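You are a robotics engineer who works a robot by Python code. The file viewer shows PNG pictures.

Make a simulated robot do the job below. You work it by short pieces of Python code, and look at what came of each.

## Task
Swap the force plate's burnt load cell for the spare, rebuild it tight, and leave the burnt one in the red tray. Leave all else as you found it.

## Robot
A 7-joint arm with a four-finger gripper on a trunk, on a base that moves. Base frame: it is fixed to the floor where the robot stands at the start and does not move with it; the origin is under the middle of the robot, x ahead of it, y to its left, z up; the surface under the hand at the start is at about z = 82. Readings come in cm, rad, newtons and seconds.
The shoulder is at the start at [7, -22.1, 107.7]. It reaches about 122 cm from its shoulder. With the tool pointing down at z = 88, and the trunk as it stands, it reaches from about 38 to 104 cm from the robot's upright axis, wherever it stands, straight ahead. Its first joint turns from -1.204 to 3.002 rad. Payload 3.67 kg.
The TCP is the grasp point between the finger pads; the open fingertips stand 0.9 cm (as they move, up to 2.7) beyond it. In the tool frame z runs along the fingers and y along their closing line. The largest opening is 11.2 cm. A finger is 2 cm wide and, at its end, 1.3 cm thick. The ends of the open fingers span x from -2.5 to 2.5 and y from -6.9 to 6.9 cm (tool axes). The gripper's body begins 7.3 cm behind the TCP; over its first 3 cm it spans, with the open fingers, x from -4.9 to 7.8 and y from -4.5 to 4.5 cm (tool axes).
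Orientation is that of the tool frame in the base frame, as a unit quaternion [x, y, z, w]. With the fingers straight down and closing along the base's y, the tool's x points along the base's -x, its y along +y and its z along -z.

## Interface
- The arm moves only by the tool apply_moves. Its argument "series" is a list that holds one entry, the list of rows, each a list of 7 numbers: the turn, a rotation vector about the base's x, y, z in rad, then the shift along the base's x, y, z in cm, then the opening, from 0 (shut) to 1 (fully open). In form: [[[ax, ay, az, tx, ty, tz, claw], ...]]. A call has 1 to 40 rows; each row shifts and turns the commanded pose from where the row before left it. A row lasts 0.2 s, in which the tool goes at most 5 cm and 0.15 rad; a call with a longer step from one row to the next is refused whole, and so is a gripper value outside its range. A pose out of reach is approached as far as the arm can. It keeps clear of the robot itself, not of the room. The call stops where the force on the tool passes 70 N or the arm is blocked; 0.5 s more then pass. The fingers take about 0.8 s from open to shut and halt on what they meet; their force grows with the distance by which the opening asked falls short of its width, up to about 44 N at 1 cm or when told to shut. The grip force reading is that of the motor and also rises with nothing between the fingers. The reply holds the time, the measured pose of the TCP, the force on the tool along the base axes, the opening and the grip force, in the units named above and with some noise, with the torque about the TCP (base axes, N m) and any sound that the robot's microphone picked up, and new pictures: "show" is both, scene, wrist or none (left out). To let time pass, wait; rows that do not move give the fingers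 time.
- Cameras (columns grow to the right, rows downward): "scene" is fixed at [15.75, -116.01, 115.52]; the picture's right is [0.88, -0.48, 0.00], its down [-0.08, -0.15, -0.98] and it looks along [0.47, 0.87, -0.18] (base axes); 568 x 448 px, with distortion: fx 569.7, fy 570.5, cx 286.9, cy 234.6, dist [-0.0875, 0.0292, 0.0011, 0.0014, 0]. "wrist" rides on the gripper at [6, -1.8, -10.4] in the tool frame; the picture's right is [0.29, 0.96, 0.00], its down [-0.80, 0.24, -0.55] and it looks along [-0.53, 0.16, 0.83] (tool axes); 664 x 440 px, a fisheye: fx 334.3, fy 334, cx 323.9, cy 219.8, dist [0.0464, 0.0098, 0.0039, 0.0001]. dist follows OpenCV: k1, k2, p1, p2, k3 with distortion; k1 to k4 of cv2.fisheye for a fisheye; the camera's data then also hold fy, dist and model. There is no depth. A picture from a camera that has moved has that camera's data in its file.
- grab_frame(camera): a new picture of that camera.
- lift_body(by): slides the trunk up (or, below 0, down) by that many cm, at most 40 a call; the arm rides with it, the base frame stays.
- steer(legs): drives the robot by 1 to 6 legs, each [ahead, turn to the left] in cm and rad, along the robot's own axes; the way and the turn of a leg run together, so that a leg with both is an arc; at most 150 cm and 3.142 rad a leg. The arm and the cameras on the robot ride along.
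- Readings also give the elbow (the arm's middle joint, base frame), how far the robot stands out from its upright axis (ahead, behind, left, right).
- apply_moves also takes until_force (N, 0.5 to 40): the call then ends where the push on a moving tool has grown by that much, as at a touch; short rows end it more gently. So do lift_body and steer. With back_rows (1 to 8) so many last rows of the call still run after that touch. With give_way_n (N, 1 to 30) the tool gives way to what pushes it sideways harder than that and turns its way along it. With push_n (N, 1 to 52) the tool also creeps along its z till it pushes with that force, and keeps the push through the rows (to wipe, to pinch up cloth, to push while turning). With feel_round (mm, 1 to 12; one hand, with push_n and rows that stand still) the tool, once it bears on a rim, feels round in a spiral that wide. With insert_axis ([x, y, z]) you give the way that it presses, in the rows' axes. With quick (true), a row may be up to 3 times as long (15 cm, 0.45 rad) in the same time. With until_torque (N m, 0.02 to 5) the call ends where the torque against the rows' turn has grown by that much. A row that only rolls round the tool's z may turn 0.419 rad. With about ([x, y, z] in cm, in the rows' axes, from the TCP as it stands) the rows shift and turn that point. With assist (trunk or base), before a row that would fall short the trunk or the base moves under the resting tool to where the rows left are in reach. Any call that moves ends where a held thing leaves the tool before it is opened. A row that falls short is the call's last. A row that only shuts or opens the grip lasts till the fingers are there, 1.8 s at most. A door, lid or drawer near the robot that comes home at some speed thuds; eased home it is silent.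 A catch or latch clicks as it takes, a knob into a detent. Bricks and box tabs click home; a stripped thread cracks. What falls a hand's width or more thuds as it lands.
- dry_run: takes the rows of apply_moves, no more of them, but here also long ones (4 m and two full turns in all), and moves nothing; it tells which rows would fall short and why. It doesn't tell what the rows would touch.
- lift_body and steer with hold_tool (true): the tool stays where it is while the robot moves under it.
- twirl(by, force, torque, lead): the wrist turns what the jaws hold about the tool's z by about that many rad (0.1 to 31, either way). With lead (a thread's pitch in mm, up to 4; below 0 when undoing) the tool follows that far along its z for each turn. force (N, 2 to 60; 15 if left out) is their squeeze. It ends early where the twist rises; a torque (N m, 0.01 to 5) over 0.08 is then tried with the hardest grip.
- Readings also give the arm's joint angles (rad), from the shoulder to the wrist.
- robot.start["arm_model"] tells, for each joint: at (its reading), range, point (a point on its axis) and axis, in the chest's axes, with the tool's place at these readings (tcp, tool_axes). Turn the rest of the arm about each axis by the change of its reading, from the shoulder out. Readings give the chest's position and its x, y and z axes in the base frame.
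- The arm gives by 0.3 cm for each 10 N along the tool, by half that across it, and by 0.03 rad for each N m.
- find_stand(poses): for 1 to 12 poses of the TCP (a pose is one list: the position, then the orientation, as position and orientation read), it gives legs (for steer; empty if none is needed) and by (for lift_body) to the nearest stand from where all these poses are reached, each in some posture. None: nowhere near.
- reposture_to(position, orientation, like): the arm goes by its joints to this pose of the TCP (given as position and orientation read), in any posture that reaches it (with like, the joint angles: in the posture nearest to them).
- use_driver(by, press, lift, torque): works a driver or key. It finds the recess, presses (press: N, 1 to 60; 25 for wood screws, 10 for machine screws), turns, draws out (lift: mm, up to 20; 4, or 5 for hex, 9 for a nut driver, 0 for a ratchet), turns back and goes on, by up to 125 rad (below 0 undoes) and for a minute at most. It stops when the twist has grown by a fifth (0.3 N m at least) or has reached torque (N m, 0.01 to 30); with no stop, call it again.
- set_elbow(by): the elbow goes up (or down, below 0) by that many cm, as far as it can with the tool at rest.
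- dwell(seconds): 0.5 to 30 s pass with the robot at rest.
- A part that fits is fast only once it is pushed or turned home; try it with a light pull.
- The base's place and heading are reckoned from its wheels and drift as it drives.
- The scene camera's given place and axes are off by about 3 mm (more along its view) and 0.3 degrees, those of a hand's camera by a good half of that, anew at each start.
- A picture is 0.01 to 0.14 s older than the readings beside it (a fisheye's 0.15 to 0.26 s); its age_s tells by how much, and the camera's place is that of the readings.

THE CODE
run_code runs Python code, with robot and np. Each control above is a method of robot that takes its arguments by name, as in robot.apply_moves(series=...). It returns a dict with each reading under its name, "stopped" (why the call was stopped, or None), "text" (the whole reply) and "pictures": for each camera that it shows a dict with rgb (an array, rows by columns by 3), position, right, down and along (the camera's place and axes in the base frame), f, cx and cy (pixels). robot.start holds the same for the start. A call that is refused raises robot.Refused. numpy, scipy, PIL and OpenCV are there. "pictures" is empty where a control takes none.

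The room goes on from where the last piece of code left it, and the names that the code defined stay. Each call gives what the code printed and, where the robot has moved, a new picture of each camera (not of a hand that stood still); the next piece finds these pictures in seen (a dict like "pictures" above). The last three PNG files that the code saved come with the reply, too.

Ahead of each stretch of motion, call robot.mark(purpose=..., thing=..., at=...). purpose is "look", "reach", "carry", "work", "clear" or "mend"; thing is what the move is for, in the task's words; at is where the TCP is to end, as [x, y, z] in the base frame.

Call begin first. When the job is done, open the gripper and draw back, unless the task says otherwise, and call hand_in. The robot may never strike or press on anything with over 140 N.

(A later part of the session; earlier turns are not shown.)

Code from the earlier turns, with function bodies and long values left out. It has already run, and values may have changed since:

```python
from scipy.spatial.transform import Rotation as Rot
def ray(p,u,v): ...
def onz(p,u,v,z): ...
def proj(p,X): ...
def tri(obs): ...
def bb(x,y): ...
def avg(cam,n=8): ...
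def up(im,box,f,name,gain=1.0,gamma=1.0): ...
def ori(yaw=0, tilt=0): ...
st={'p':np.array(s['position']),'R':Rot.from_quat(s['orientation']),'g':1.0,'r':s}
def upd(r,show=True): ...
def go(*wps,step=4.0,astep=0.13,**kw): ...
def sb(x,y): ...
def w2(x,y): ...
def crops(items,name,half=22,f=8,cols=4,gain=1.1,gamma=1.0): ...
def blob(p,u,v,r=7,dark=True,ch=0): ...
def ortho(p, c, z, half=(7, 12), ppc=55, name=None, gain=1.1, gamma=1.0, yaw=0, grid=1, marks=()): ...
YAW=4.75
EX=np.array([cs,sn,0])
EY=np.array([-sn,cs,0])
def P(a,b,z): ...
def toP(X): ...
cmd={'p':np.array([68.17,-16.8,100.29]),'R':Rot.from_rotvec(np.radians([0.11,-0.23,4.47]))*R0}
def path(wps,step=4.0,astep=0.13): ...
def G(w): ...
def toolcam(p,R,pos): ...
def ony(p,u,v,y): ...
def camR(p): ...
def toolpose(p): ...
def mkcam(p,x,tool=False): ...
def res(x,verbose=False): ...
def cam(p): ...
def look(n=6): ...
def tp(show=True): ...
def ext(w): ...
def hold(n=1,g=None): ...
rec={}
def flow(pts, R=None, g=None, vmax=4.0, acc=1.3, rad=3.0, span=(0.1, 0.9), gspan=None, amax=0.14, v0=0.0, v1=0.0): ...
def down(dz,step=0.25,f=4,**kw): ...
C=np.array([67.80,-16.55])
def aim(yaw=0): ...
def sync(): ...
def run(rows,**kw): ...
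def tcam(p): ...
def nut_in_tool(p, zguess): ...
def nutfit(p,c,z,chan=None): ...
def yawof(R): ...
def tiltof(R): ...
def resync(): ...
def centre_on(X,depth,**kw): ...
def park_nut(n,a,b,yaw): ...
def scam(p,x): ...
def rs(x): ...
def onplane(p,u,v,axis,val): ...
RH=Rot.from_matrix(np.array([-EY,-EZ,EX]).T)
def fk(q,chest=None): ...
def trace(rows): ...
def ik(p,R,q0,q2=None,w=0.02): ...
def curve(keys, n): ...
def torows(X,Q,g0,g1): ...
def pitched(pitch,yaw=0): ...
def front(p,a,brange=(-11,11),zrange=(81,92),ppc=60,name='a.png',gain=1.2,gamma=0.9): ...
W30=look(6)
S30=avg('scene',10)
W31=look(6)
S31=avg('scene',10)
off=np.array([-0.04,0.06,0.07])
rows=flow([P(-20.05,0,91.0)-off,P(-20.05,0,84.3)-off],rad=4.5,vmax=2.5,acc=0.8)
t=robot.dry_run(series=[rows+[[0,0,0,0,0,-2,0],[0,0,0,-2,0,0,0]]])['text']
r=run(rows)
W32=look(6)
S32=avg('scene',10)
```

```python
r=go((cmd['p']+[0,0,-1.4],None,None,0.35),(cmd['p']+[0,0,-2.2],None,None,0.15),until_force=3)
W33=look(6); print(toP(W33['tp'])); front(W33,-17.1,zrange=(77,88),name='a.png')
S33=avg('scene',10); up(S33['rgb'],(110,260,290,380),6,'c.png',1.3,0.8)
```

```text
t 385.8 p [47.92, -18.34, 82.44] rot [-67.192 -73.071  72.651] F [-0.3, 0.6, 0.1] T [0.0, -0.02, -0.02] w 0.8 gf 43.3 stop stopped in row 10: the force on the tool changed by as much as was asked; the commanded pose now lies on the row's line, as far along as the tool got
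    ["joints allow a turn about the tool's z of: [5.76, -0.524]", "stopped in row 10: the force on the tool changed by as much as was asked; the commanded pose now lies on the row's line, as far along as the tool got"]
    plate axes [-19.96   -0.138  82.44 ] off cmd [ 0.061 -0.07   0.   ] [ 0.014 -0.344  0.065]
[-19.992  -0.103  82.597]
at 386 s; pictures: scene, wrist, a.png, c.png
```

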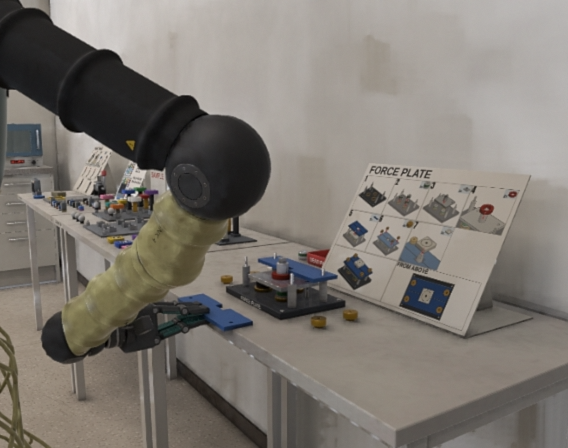

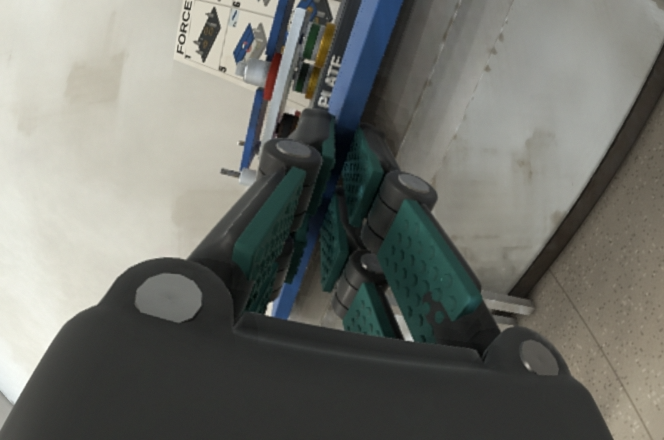

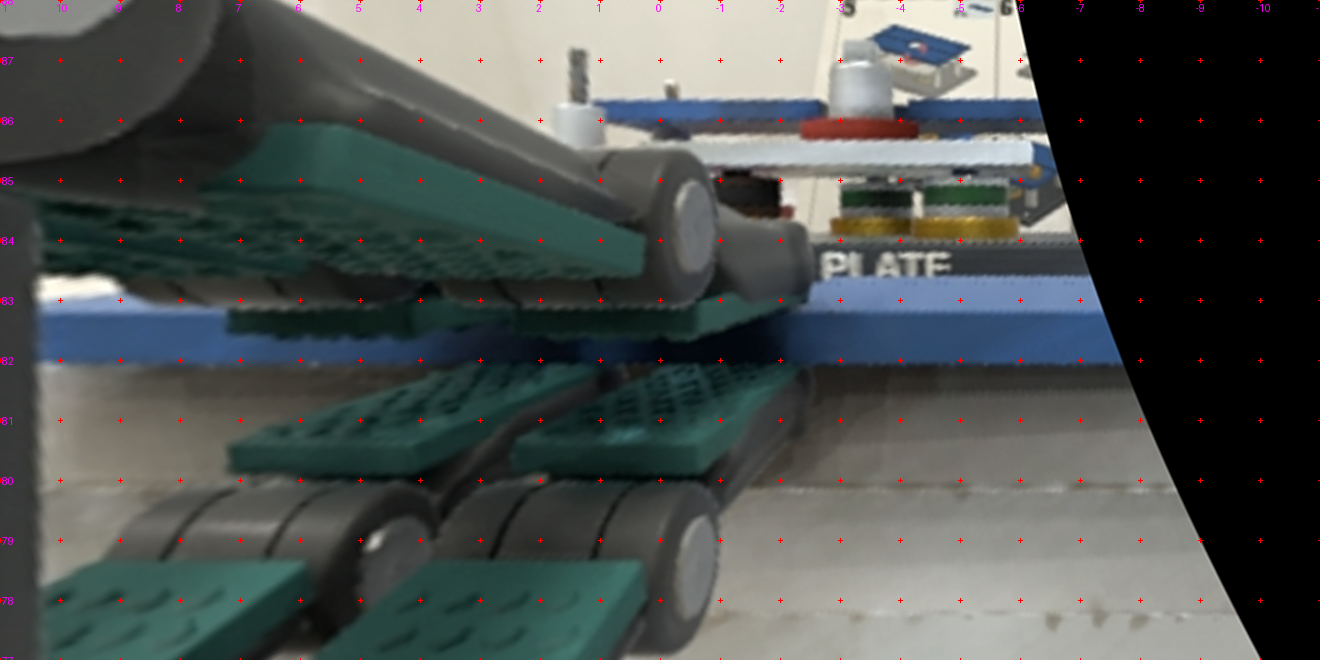

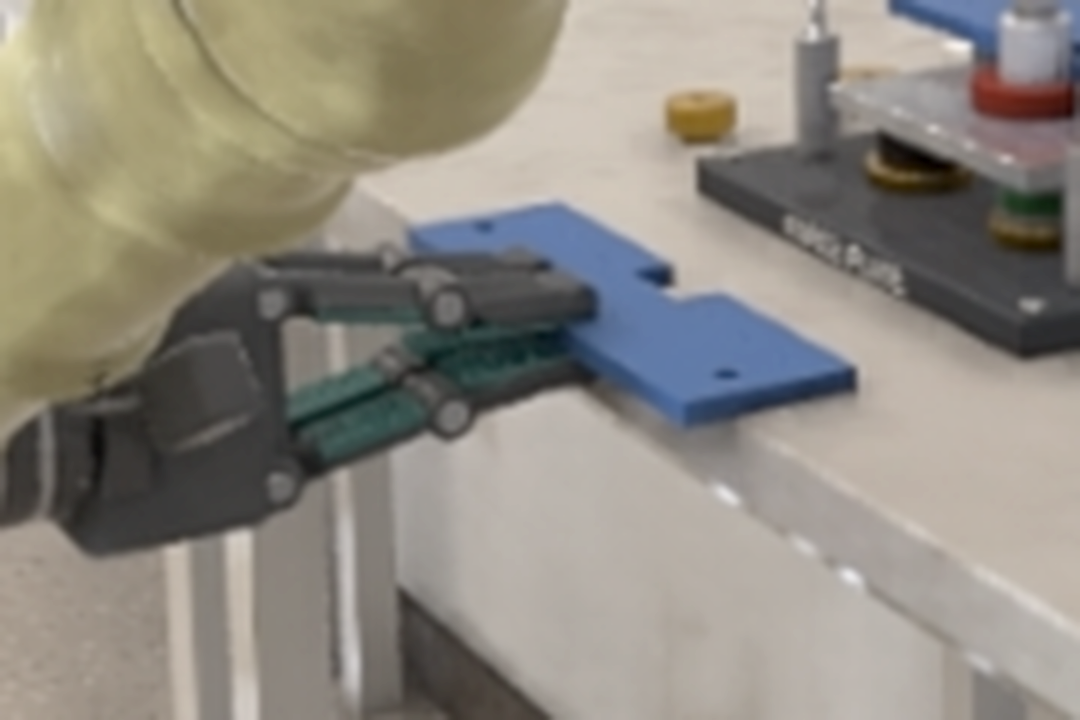

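```python
rec['front_table']=dict(cmd=cmd['p'].copy(),meas=st['p'].copy())
robot.mark(purpose='clear',thing='front cover half',at=list(cmd['p']-2.6*EX))
run(hold(1,G(2.0)))
run(flow([cmd['p']-2.6*EX],vmax=1.2))
S34=avg('scene',10); up(S34['rgb'],(110,260,290,380),6,'c.png',1.3,0.8)
tail=[[0,0,0,0,0,-4.,0.6]]
ok=[]
for b,yw in [(-5,0),(-5,20),(-5,35),(-15,0),(-5,-20),(5,0)]:
    X,Q=curve([(cmd['p']+[0,0,5]-0.3*EX,RH),(P(-10,b,97),pitched(52,yw)),(P(2.9,-4.3,95.5),aim(90))],30)
    rw=torows(X,Q,st['g'],G(7.0))
    print(b,yw,max(np.linalg.norm(w[:3]) for w in rw).round(3),robot.dry_run(series=[rw+tail])['text'][:170])
for x,R in list(zip(X,Q))[::2]: print(toP(x+2.7*R.apply([0,0,1])).round(1),end=' ')
```

```text
t 386.3 p [47.87, -18.25, 82.37] rot [-67.192 -73.071  72.651] F [0.3, 0.3, 0.0] T [0.02, -0.03, -0.01] w 1.95 gf 0.0 stop None
    ['mean force: [-0.17, 0.23, 0.3]', "joints allow a turn about the tool's z of: [5.76, -0.524]"]
    plate axes [-20.002  -0.044  82.37 ] off cmd [ 0.011  0.02  -0.07 ] [ 0.014 -0.344  0.065]
t 387.4 p [45.26, -18.39, 82.37] rot [-66.995 -72.73   72.73 ] F [-0.6, 0.4, 0.1] T [0.01, -0.02, 0.03] w 1.95 gf 0.1 stop None
    ["joints allow a turn about the tool's z of: [5.76, -0.524]"]
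    plate axes [-22.615   0.033  82.37 ] off cmd [-0.008  0.096 -0.07 ] [ 0.   -0.   -0.05]
-5 0 0.089 every row is in reach
-5 20 0.093 every row is in reach
-5 35 0.105 every row is in reach
-15 0 0.089 every row is in reach
-5 -20 0.093 every row is in reach
5 0 0.089 every row is in reach
[-19.9  -0.1  82.4] [-20.2  -0.1  85.1] [-20.1  -0.   88. ] [-19.2   0.6  90.7] [-17.3   1.6  92.7] [-14.6   2.8  94.1] [-11.5   4.1  95. ] [-8.3  4.9 95.3] [-5.6  5.1 95.4] [-3.4  4.5 95.2] [-1.7  3.4 94.9] [-0.3  1.9 94.5] [ 0.8  0.2 94. ] [ 1.6 -1.5 93.6] [ 2.3 -3.  93.1] [ 2.9 -4.3 92.8]
at 387 s; pictures: scene, wrist, c.png
```

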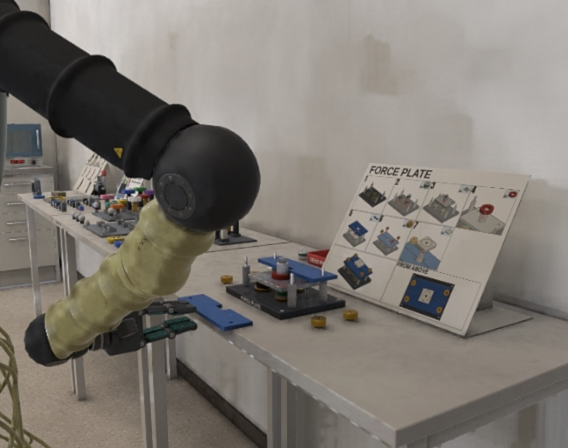

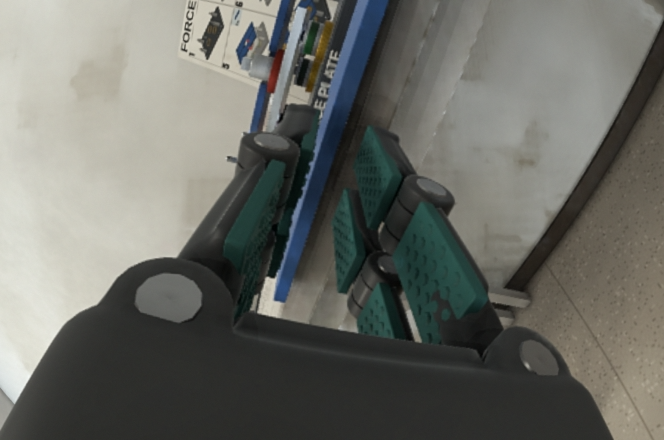

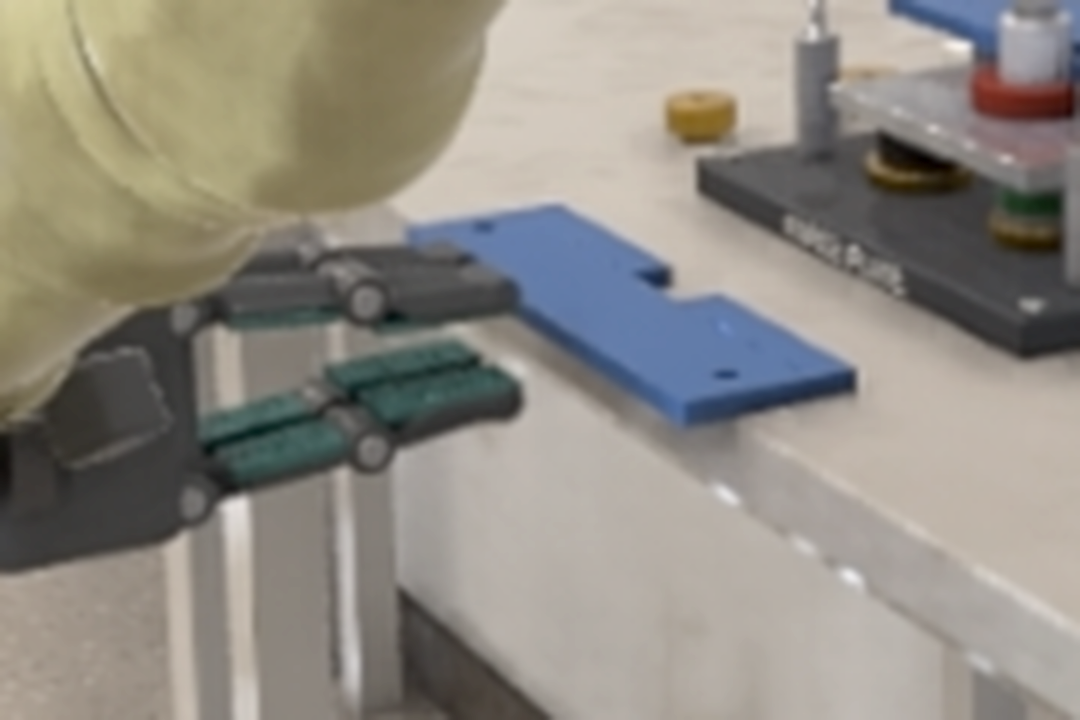

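```python
X,Q=curve([(cmd['p']+[0,0,5]-0.3*EX,RH),(P(-10,-5,97.3),pitched(52,18)),(P(2.9,-4.3,95.8),aim(90))],26)
rw=torows(X,Q,st['g'],G(7.0))
t=robot.dry_run(series=[rw+tail])['text']; print(t); assert t.startswith('every')
robot.mark(purpose='reach',thing='rear cover half',at=list(P(2.9,-4.3,90.4)))
r=run(rw); print(r['joint angles'],r['elbow'])
W35=look(6); up(W35['rgb'],(0,0,664,440),2,'a.png',1.1)
```

```text
every row is in reach
t 393.1 p [71.02, -20.75, 95.76] rot [ 0.129 -0.    94.782] F [-0.3, -1.0, -0.1] T [0.04, -0.02, -0.03] w 6.96 gf 0.0 stop None
    ["joints allow a turn about the tool's z of: [0.698, -2.269]"]
    plate axes [ 2.861 -4.452 95.76 ] off cmd [-0.026 -0.155 -0.04 ] [0.078 0.084 0.032]
[2.169, -0.244, -0.178, 1.847, 0.735, -0.433, -2.241] [50.85, -10.3, 160.47]
at 393 s; pictures: scene, wrist, a.png
```

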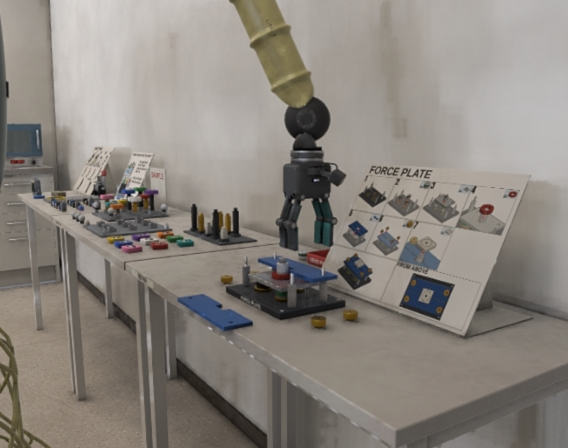

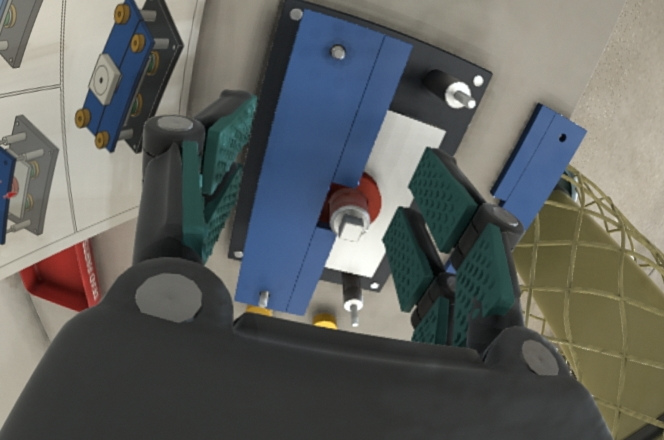

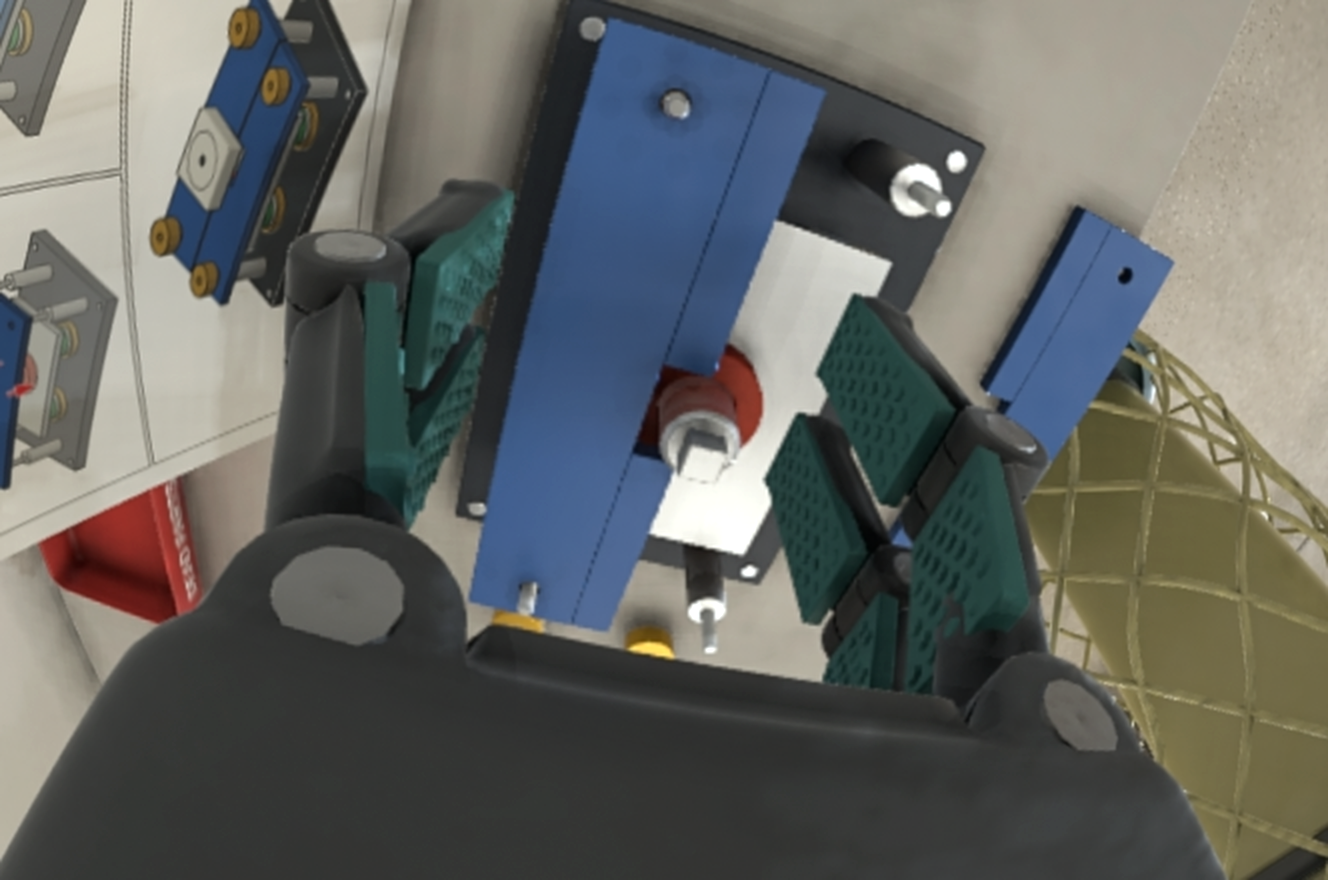

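```python
r=robot.lift_body(by=-24,hold_tool=True); upd(r); print(r['joint angles'],r['elbow']); resync()
W36=look(6); print(toP(W36['tp']),yawof(W36['tR']),tiltof(W36['tR']))
ortho(W36,C,88.6,half=(7,12),name='a.png',yaw=YAW,marks=[(3.6,-8.8,0.3),(3.6,8.8,0.3)]);
ortho(W36,C,90.0,half=(7,12),name='b.png',yaw=YAW,marks=[(3.6,-8.8,0.3),(3.6,8.8,0.3),(-3.6,-8.8,0.3),(-3.6,8.8,0.3)]);
```

```text
t 395.2 p [71.01, -20.71, 95.75] rot [-0.    -0.129 94.944] F [0.5, -0.3, 0.4] T [0.01, -0.01, -0.01] w 6.96 gf 0.0 stop None
    ['out of reach, approached as far as the arm can: row 1']
[2.325, -0.293, -0.211, 1.894, 0.703, -0.565, -2.211] [46.0, -7.81, 156.97]
yaw 90.15888052518841 tilt [0.035 0.018] [ 2.88  -4.383 95.728]
[ 2.906 -4.355 95.706] 90.12384362807433 [-0.014 -0.042]
at 395 s; pictures: scene, wrist, a.png, b.png
```

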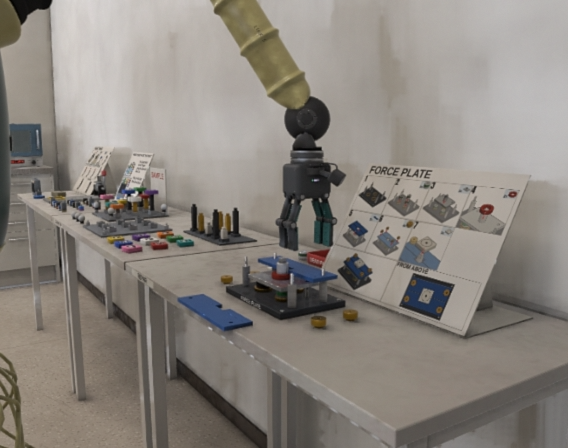

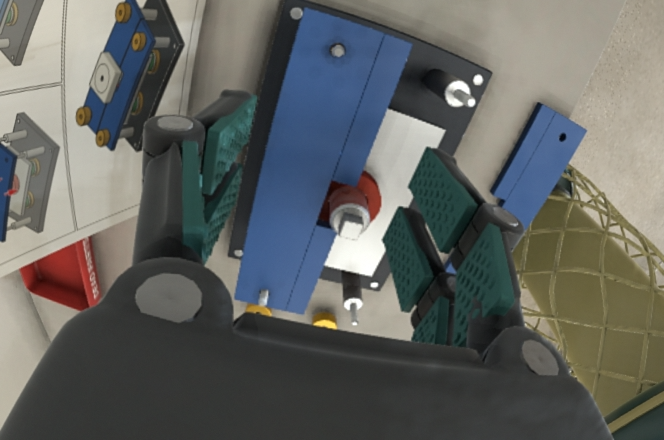

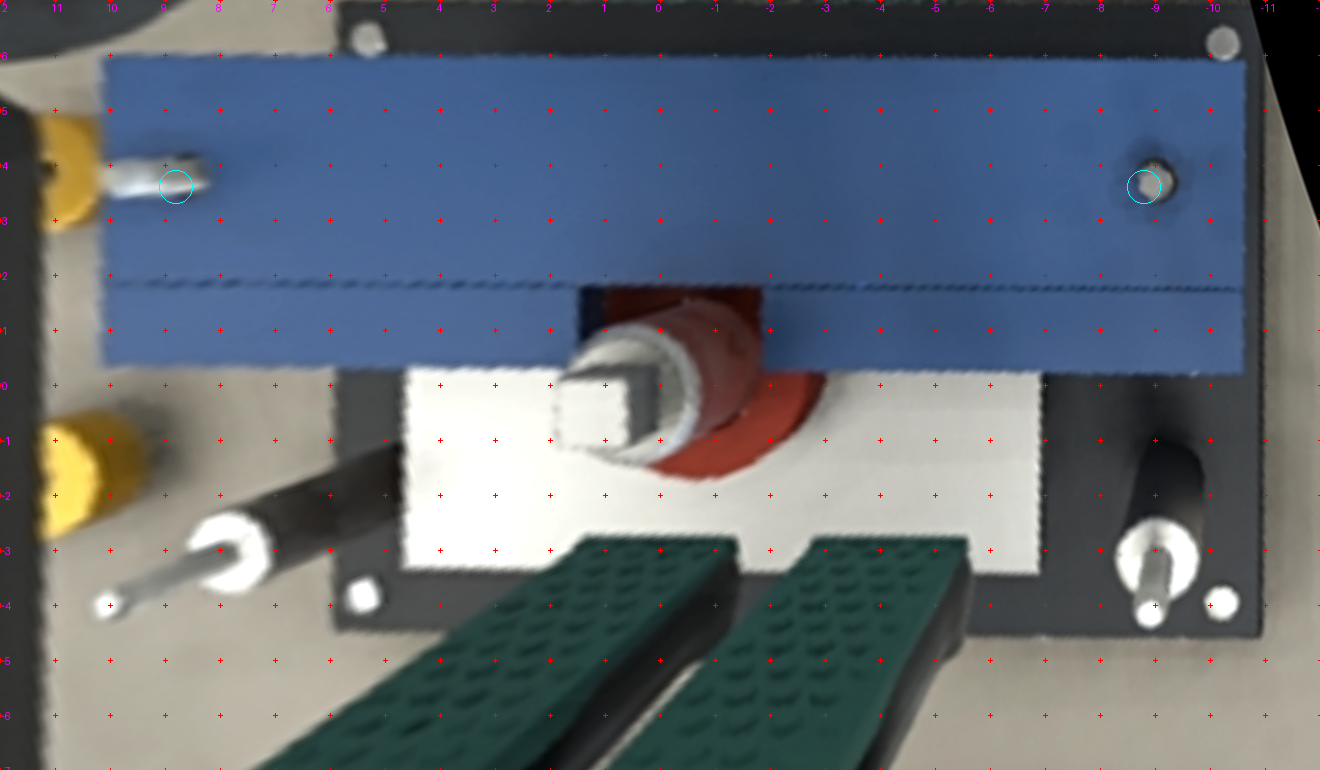

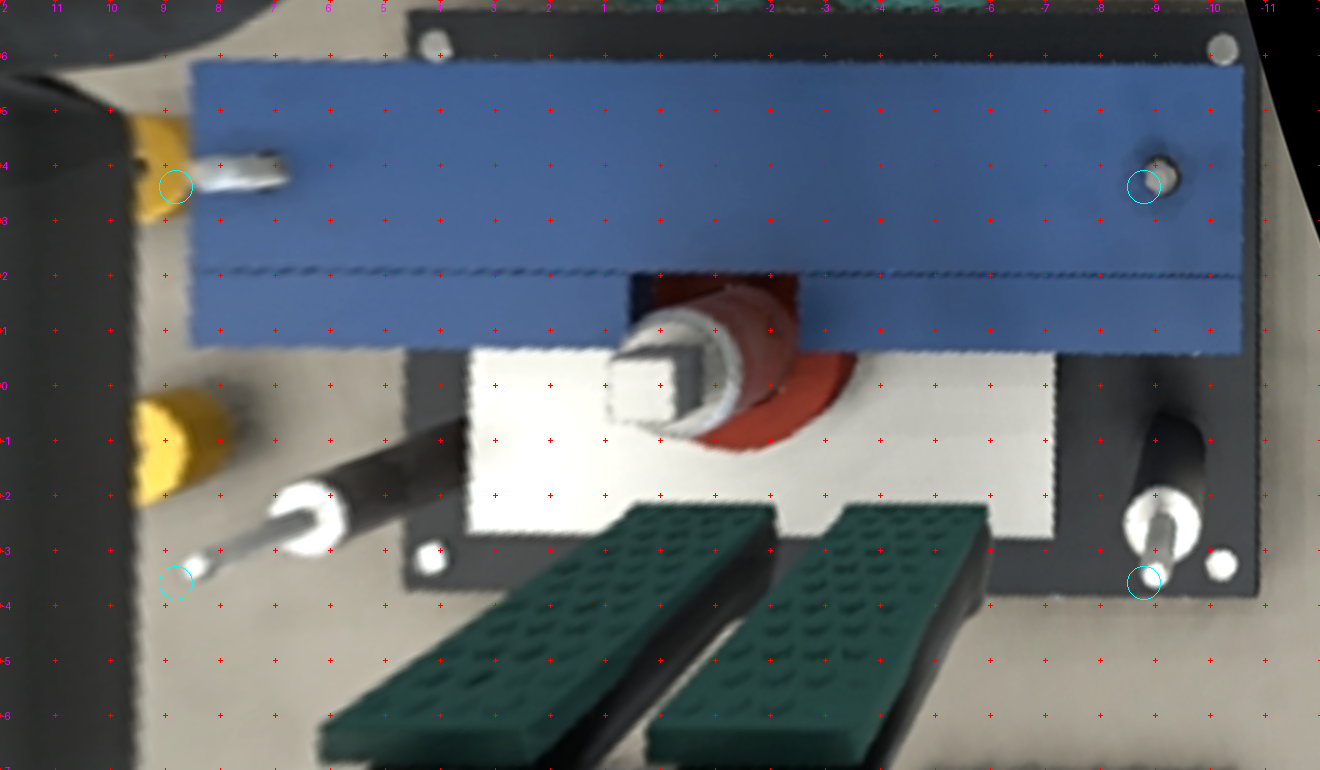

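```python
print(st['r']['chest position'])
def rz(d): return Rot.from_euler('z',d,degrees=True)
robot.mark(purpose='reach',thing='rear cover half',at=list(P(3.0,-4.5,90.45)))
tgt=cmd['p']+0.14*EX-0.2*EY; tgt[2]=90.45
r=go((tgt+[0,0,1.6],rz(-0.42)*cmd['R'],G(6.7),1.3),(tgt,None,None,0.45),until_force=5)
W37=look(6); print(toP(W37['tp']),yawof(W37['tR']),tiltof(W37['tR']))
ortho(W37,C,88.62,half=(7,12),name='a.png',yaw=YAW,marks=[(3.6,-8.8,0.3),(3.6,8.8,0.3)]);
S37=avg('scene',10); up(S37['rgb'],(240,230,350,310),9,'c.png',1.3,0.8)
```

```text
[0.07, 0.06, 125.33]
t 398.0 p [71.21, -20.76, 90.33] rot [ 0.257 -0.    94.62 ] F [0.5, 0.5, 0.3] T [0.0, 0.03, -0.01] w 6.77 gf 0.0 stop None
    ["joints allow a turn about the tool's z of: [0.524, -2.269]"]
    plate axes [ 3.05  -4.478 90.33 ] off cmd [ 0.021  0.107 -0.12 ] [0.135 0.202 0.131]
[ 3.063 -4.5   90.378] 89.8234940489317 [-0.069  0.054]
at 398 s; pictures: scene, wrist, a.png, c.png
```

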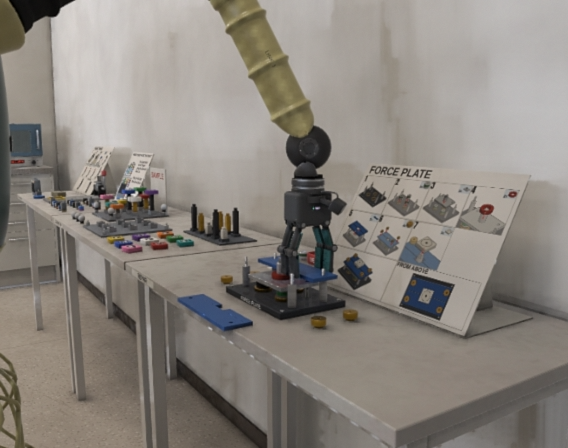

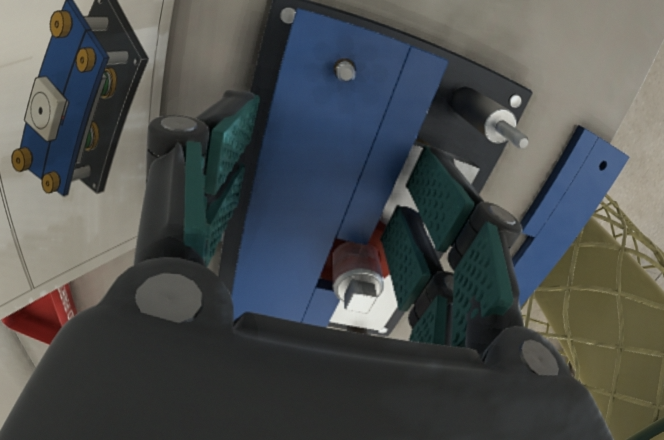

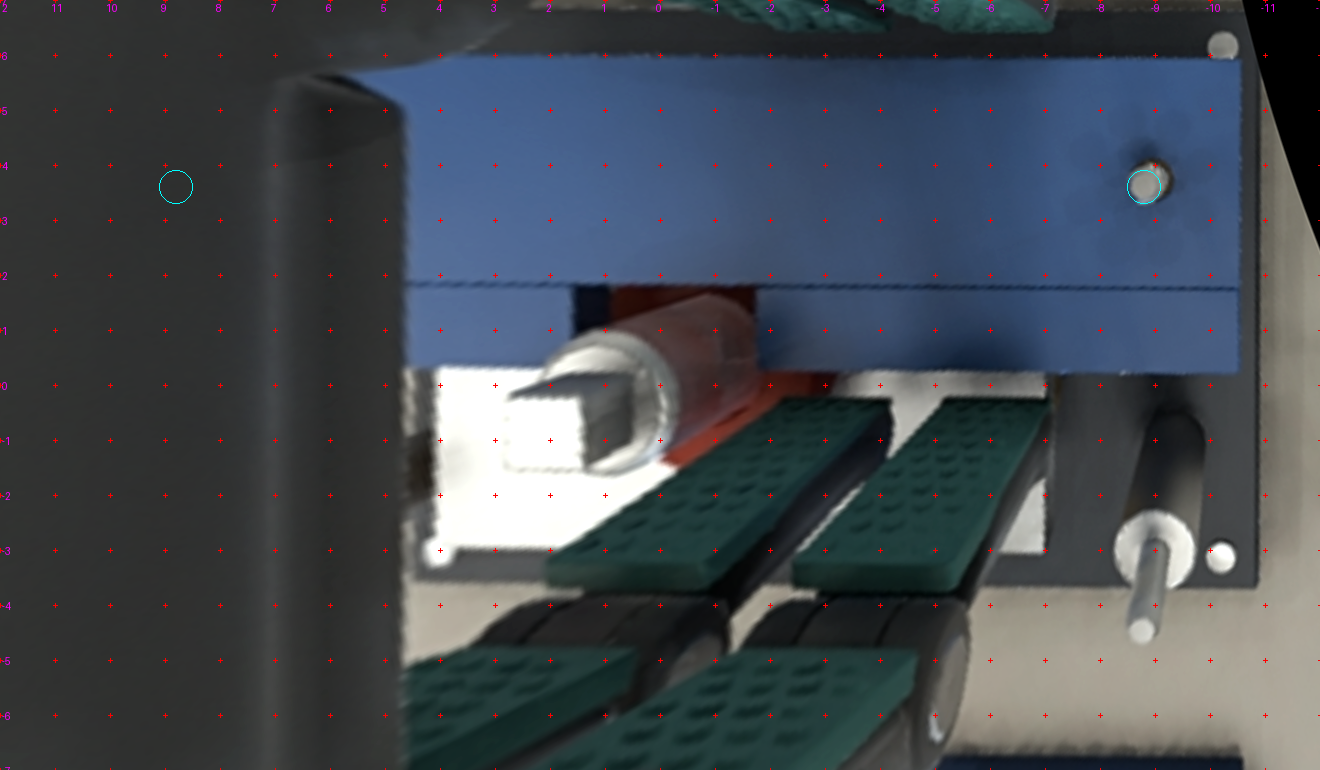

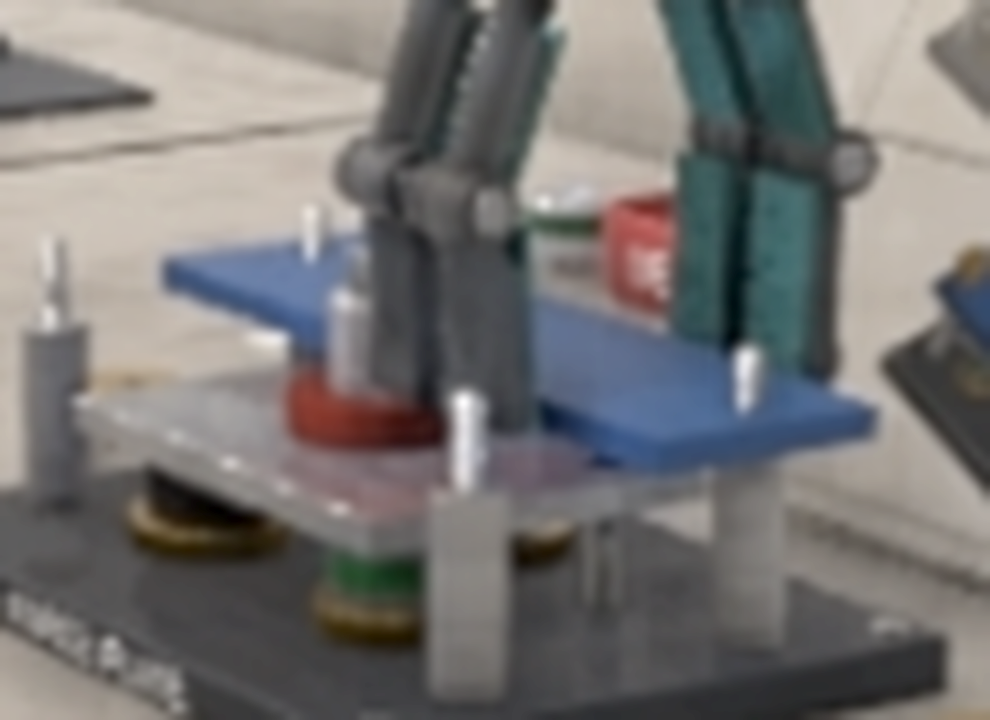

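```python
robot.mark(purpose='carry',thing='rear cover half',at=list(P(3,-4.5,93.6)))
run(hold(2,G(4.6)))
W38=look(6)
rec['rear_seat']=dict(cmd=cmd['p'].copy(),R=cmd['R'],meas=st['p'].copy(),pic=W38,Rm=st['R'])
r=go((cmd['p']+[0,0,1.0],None,None,0.25),(cmd['p']+[0,0,2.9],None,None,0.45),until_force=10)
W39=look(6); print(toP(W39['tp']),yawof(W39['tR']),tiltof(W39['tR']))
rec['rear_above']=dict(cmd=cmd['p'].copy(),R=cmd['R'],meas=st['p'].copy(),pic=W39,Rm=st['R'])
up(np.concatenate([W38['rgb'][:330,200:540],W39['rgb'][:330,200:540]],1),(0,0,680,330),2,'a.png',1.2)
S39=avg('scene',10); up(S39['rgb'],(240,230,350,310),9,'c.png',1.3,0.8)
```

```text
t 399.0 p [71.25, -20.79, 90.3] rot [ 0.257 -0.    94.62 ] F [-0.2, -0.9, 4.0] T [-0.39, -0.11, -0.05] w 5.72 gf 43.9 stop None
    ['mean force: [-0.3, -0.32, 0.48]', "joints allow a turn about the tool's z of: [0.524, -2.269]"]
    plate axes [ 3.087 -4.511 90.3  ] off cmd [ 0.061  0.077 -0.15 ] [0.135 0.202 0.131]
t 401.2 p [71.19, -20.83, 93.45] rot [ 0.129  0.129 94.62 ] F [0.3, -0.3, -0.3] T [-0.03, -0.01, 0.0] w 5.72 gf 43.8 stop None
    ["joints allow a turn about the tool's z of: [0.524, -2.269]"]
    plate axes [ 3.024 -4.546 93.45 ] off cmd [0.001 0.037 0.1  ] [-0.027  0.196  0.131]
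[ 3.087 -4.505 93.336] 89.8136433990746 [-0.117 -0.071]
at 401 s; pictures: scene, wrist, a.png, c.png
```

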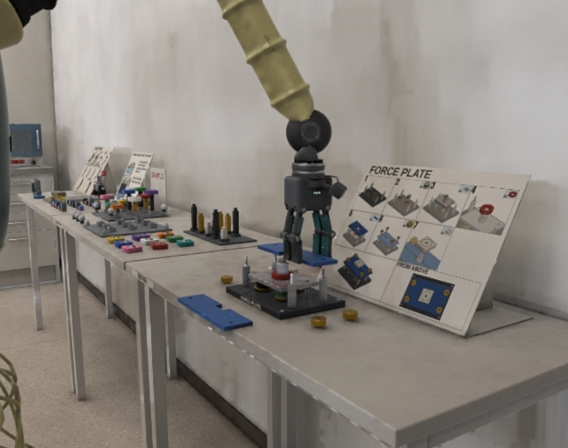

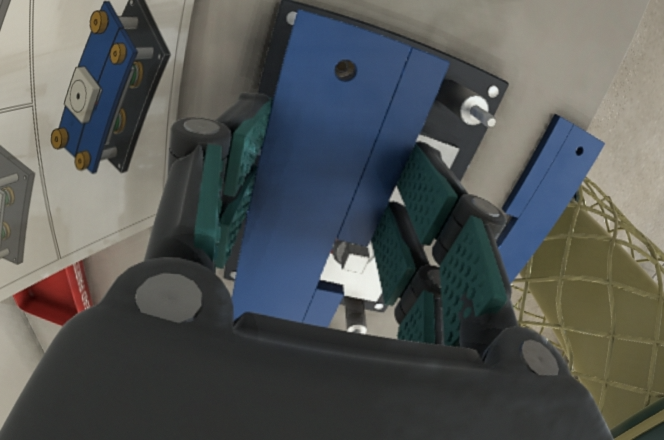

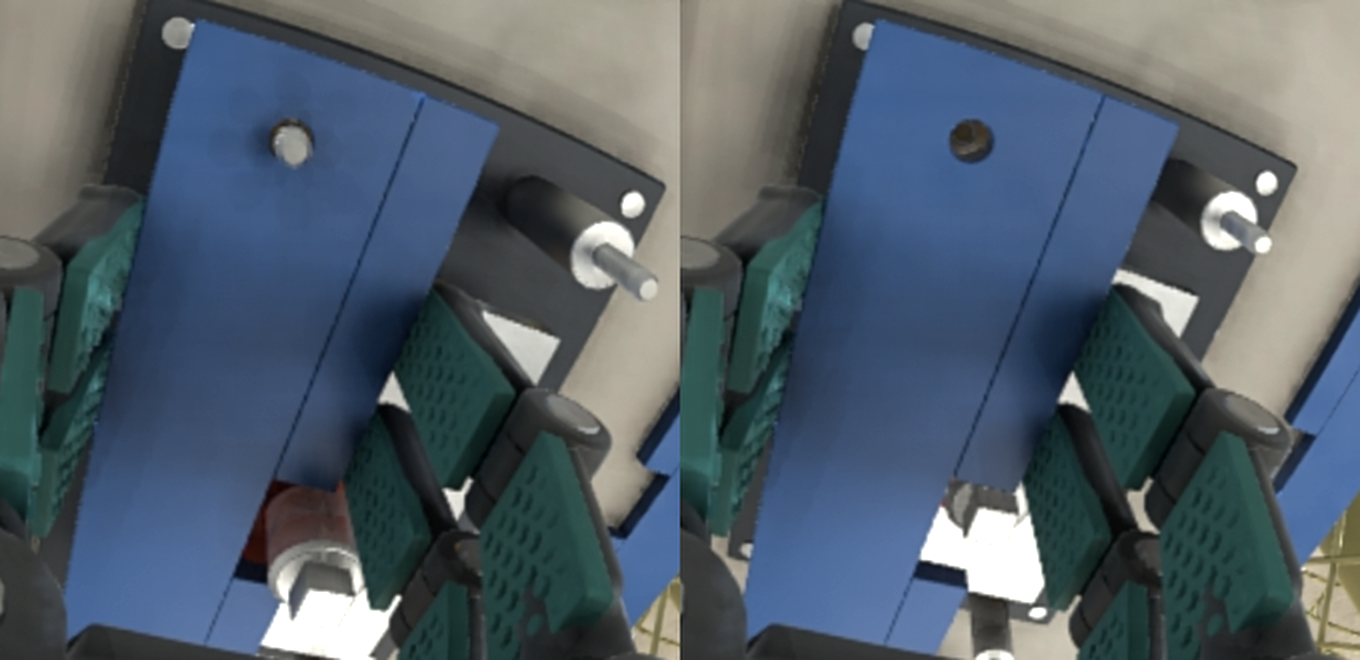

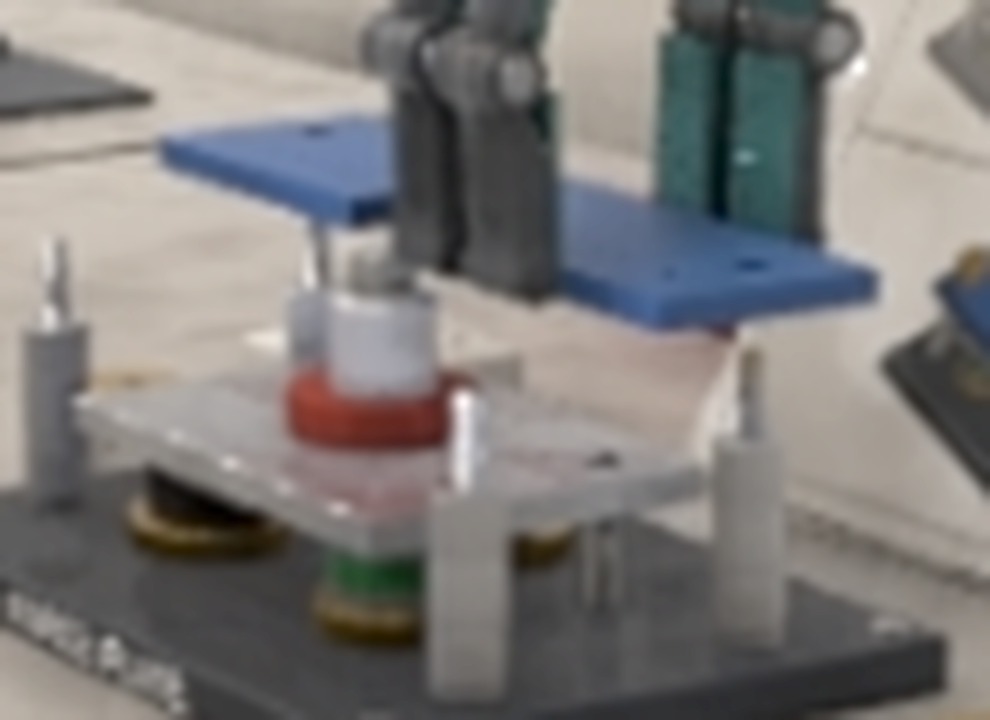

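```python
robot.mark(purpose='carry',thing='rear cover half',at=list(P(1,-37,84.55)))
rows=flow([cmd['p']+[0,0,2.2],P(1,-37,95.5),P(1,-37,85.6)],rad=3.5,vmax=3.5,acc=1.0)
t=robot.dry_run(series=[rows])['text']; print(t); assert t.startswith('every')
r=run(rows); print(r['joint angles'])
r=down(1.6,step=0.2,f=3)
W40=look(6); print(toP(W40['tp']),yawof(W40['tR']),tiltof(W40['tR']))
S40=avg('scene',10); up(S40['rgb'],(270,270,450,400),6,'c.png',1.3,0.8)
```

```text
every row is in reach
t 405.5 p [71.85, -53.13, 85.66] rot [ 0.129  0.129 94.62 ] F [-0.3, -0.4, -1.3] T [-0.03, 0.01, 0.0] w 5.72 gf 44.1 stop None
    ["joints allow a turn about the tool's z of: [5.934, -1.745]"]
    plate axes [  1.007 -36.79   85.66 ] off cmd [-0.01  0.21  0.06] [-0.027  0.196  0.131]
[2.11, 0.244, -0.368, 1.63, 0.405, -0.51, -2.405]
t 407.4 p [71.93, -53.27, 84.52] rot [ 0.129  0.129 94.62 ] F [0.9, 0.0, -1.4] T [-0.06, 0.02, 0.02] w 5.72 gf 43.7 stop stopped in row 7: the force on the tool changed by as much as was asked; the commanded pose now lies on the row's line, as far along as the tool got
    ["joints allow a turn about the tool's z of: [5.934, -1.745]", "stopped in row 7: the force on the tool changed by as much as was asked; the commanded pose now lies on the row's line, as far along as the tool got"]
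    plate axes [  1.075 -36.936  84.52 ] off cmd [0.07 0.07 0.  ] [-0.027  0.196  0.131]
[  1.064 -36.719  84.552] 89.75640894549906 [-0.129  0.075]
at 407 s; pictures: scene, wrist, c.png
```

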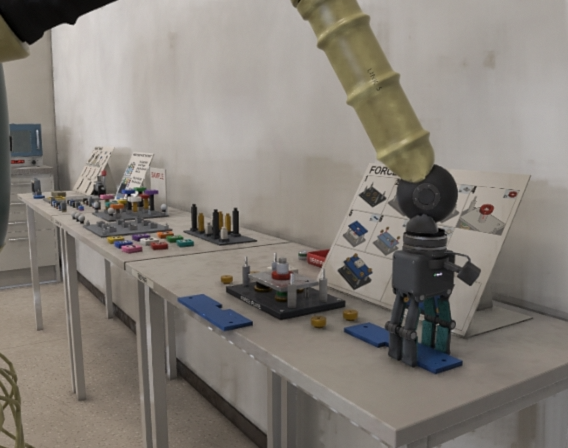

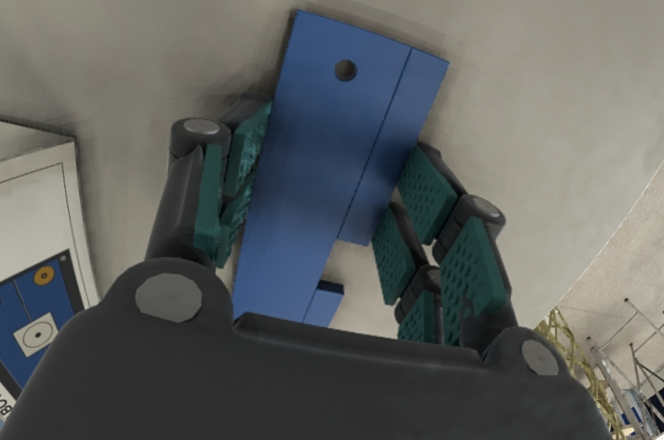

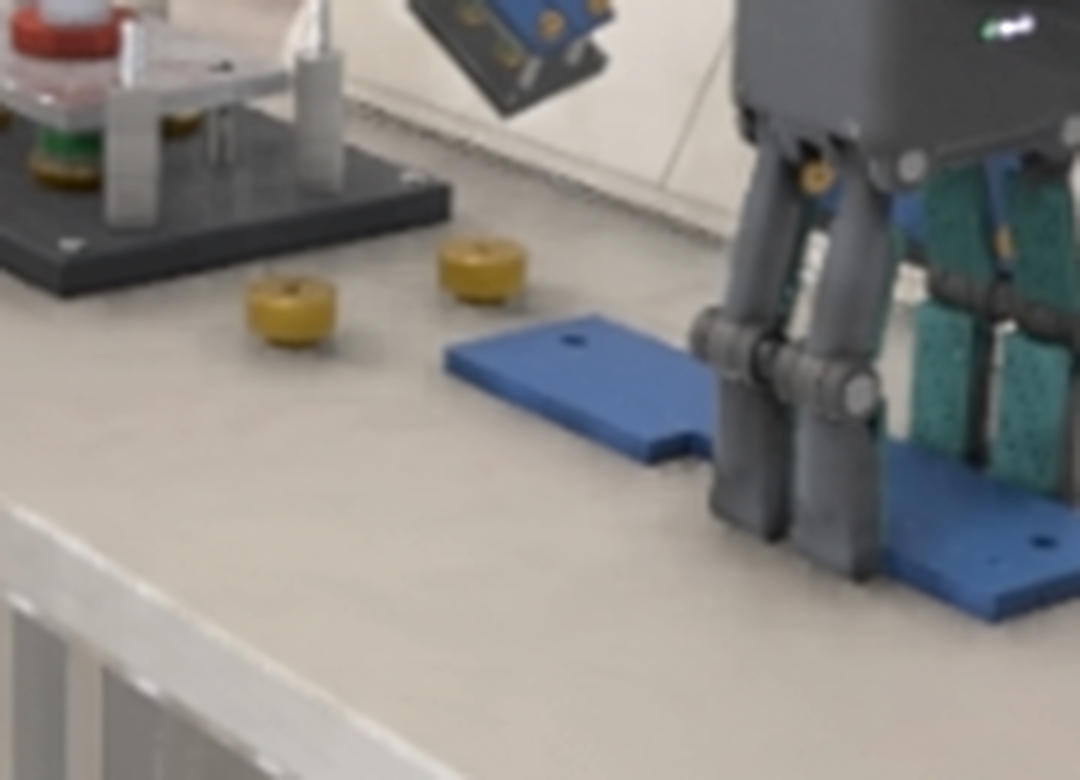

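```python
rec['rear_table']=dict(cmd=cmd['p'].copy(),R=cmd['R'],meas=st['p'].copy(),pic=W40)
robot.mark(purpose='clear',thing='rear cover half',at=list(cmd['p']+[0,0,6]))
run(hold(1,G(6.8)))
W41=look(4); rec['rear_table']['open']=W41
robot.mark(purpose='reach',thing='load plate',at=list(P(0,0,90.7)))
rows=flow([cmd['p']+[0,0,12.5],P(0.1,-0.15,97),P(0.1,-0.15,94.6)],g=G(3.6),span=(0.25,0.85),rad=4)
t=robot.dry_run(series=[rows])['text']; print(t); assert t.startswith('every')
r=run(rows); print(r['joint angles'])
W42=look(6); print(toP(W42['tp']),yawof(W42['tR']),tiltof(W42['tR']))
ortho(W42,C,86.58,half=(7,12),name='a.png',yaw=YAW);
ortho(W42,C,90.9,half=(3,3),ppc=120,name='b.png',yaw=YAW,gain=0.9);
```

```text
t 408.0 p [71.95, -53.23, 84.5] rot [ 0.257 -0.    94.62 ] F [0.4, -0.5, 0.3] T [0.0, -0.04, -0.04] w 6.76 gf 0.0 stop None
    ['mean force: [-0.4, -0.02, -0.42]', "joints allow a turn about the tool's z of: [5.934, -1.745]"]
    plate axes [  1.098 -36.898  84.5  ] off cmd [ 0.09  0.11 -0.02] [0.135 0.202 0.131]
every row is in reach
t 412.5 p [68.03, -16.48, 94.87] rot [-0.    -0.257 94.458] F [-0.6, -0.3, -0.3] T [-0.02, 0.01, -0.03] w 3.58 gf 0.0 stop None
    ["joints allow a turn about the tool's z of: [0.175, -2.443]"]
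    plate axes [ 0.235  0.051 94.87 ] off cmd [0.118 0.211 0.27 ] [ 0.148 -0.122 -0.031]
[2.363, -0.243, -0.068, 1.963, 0.532, -0.447, -2.012]
[ 0.181 -0.014 94.848] 89.50647675299845 [0.066 0.097]
at 412 s; pictures: scene, wrist, a.png, b.png
```

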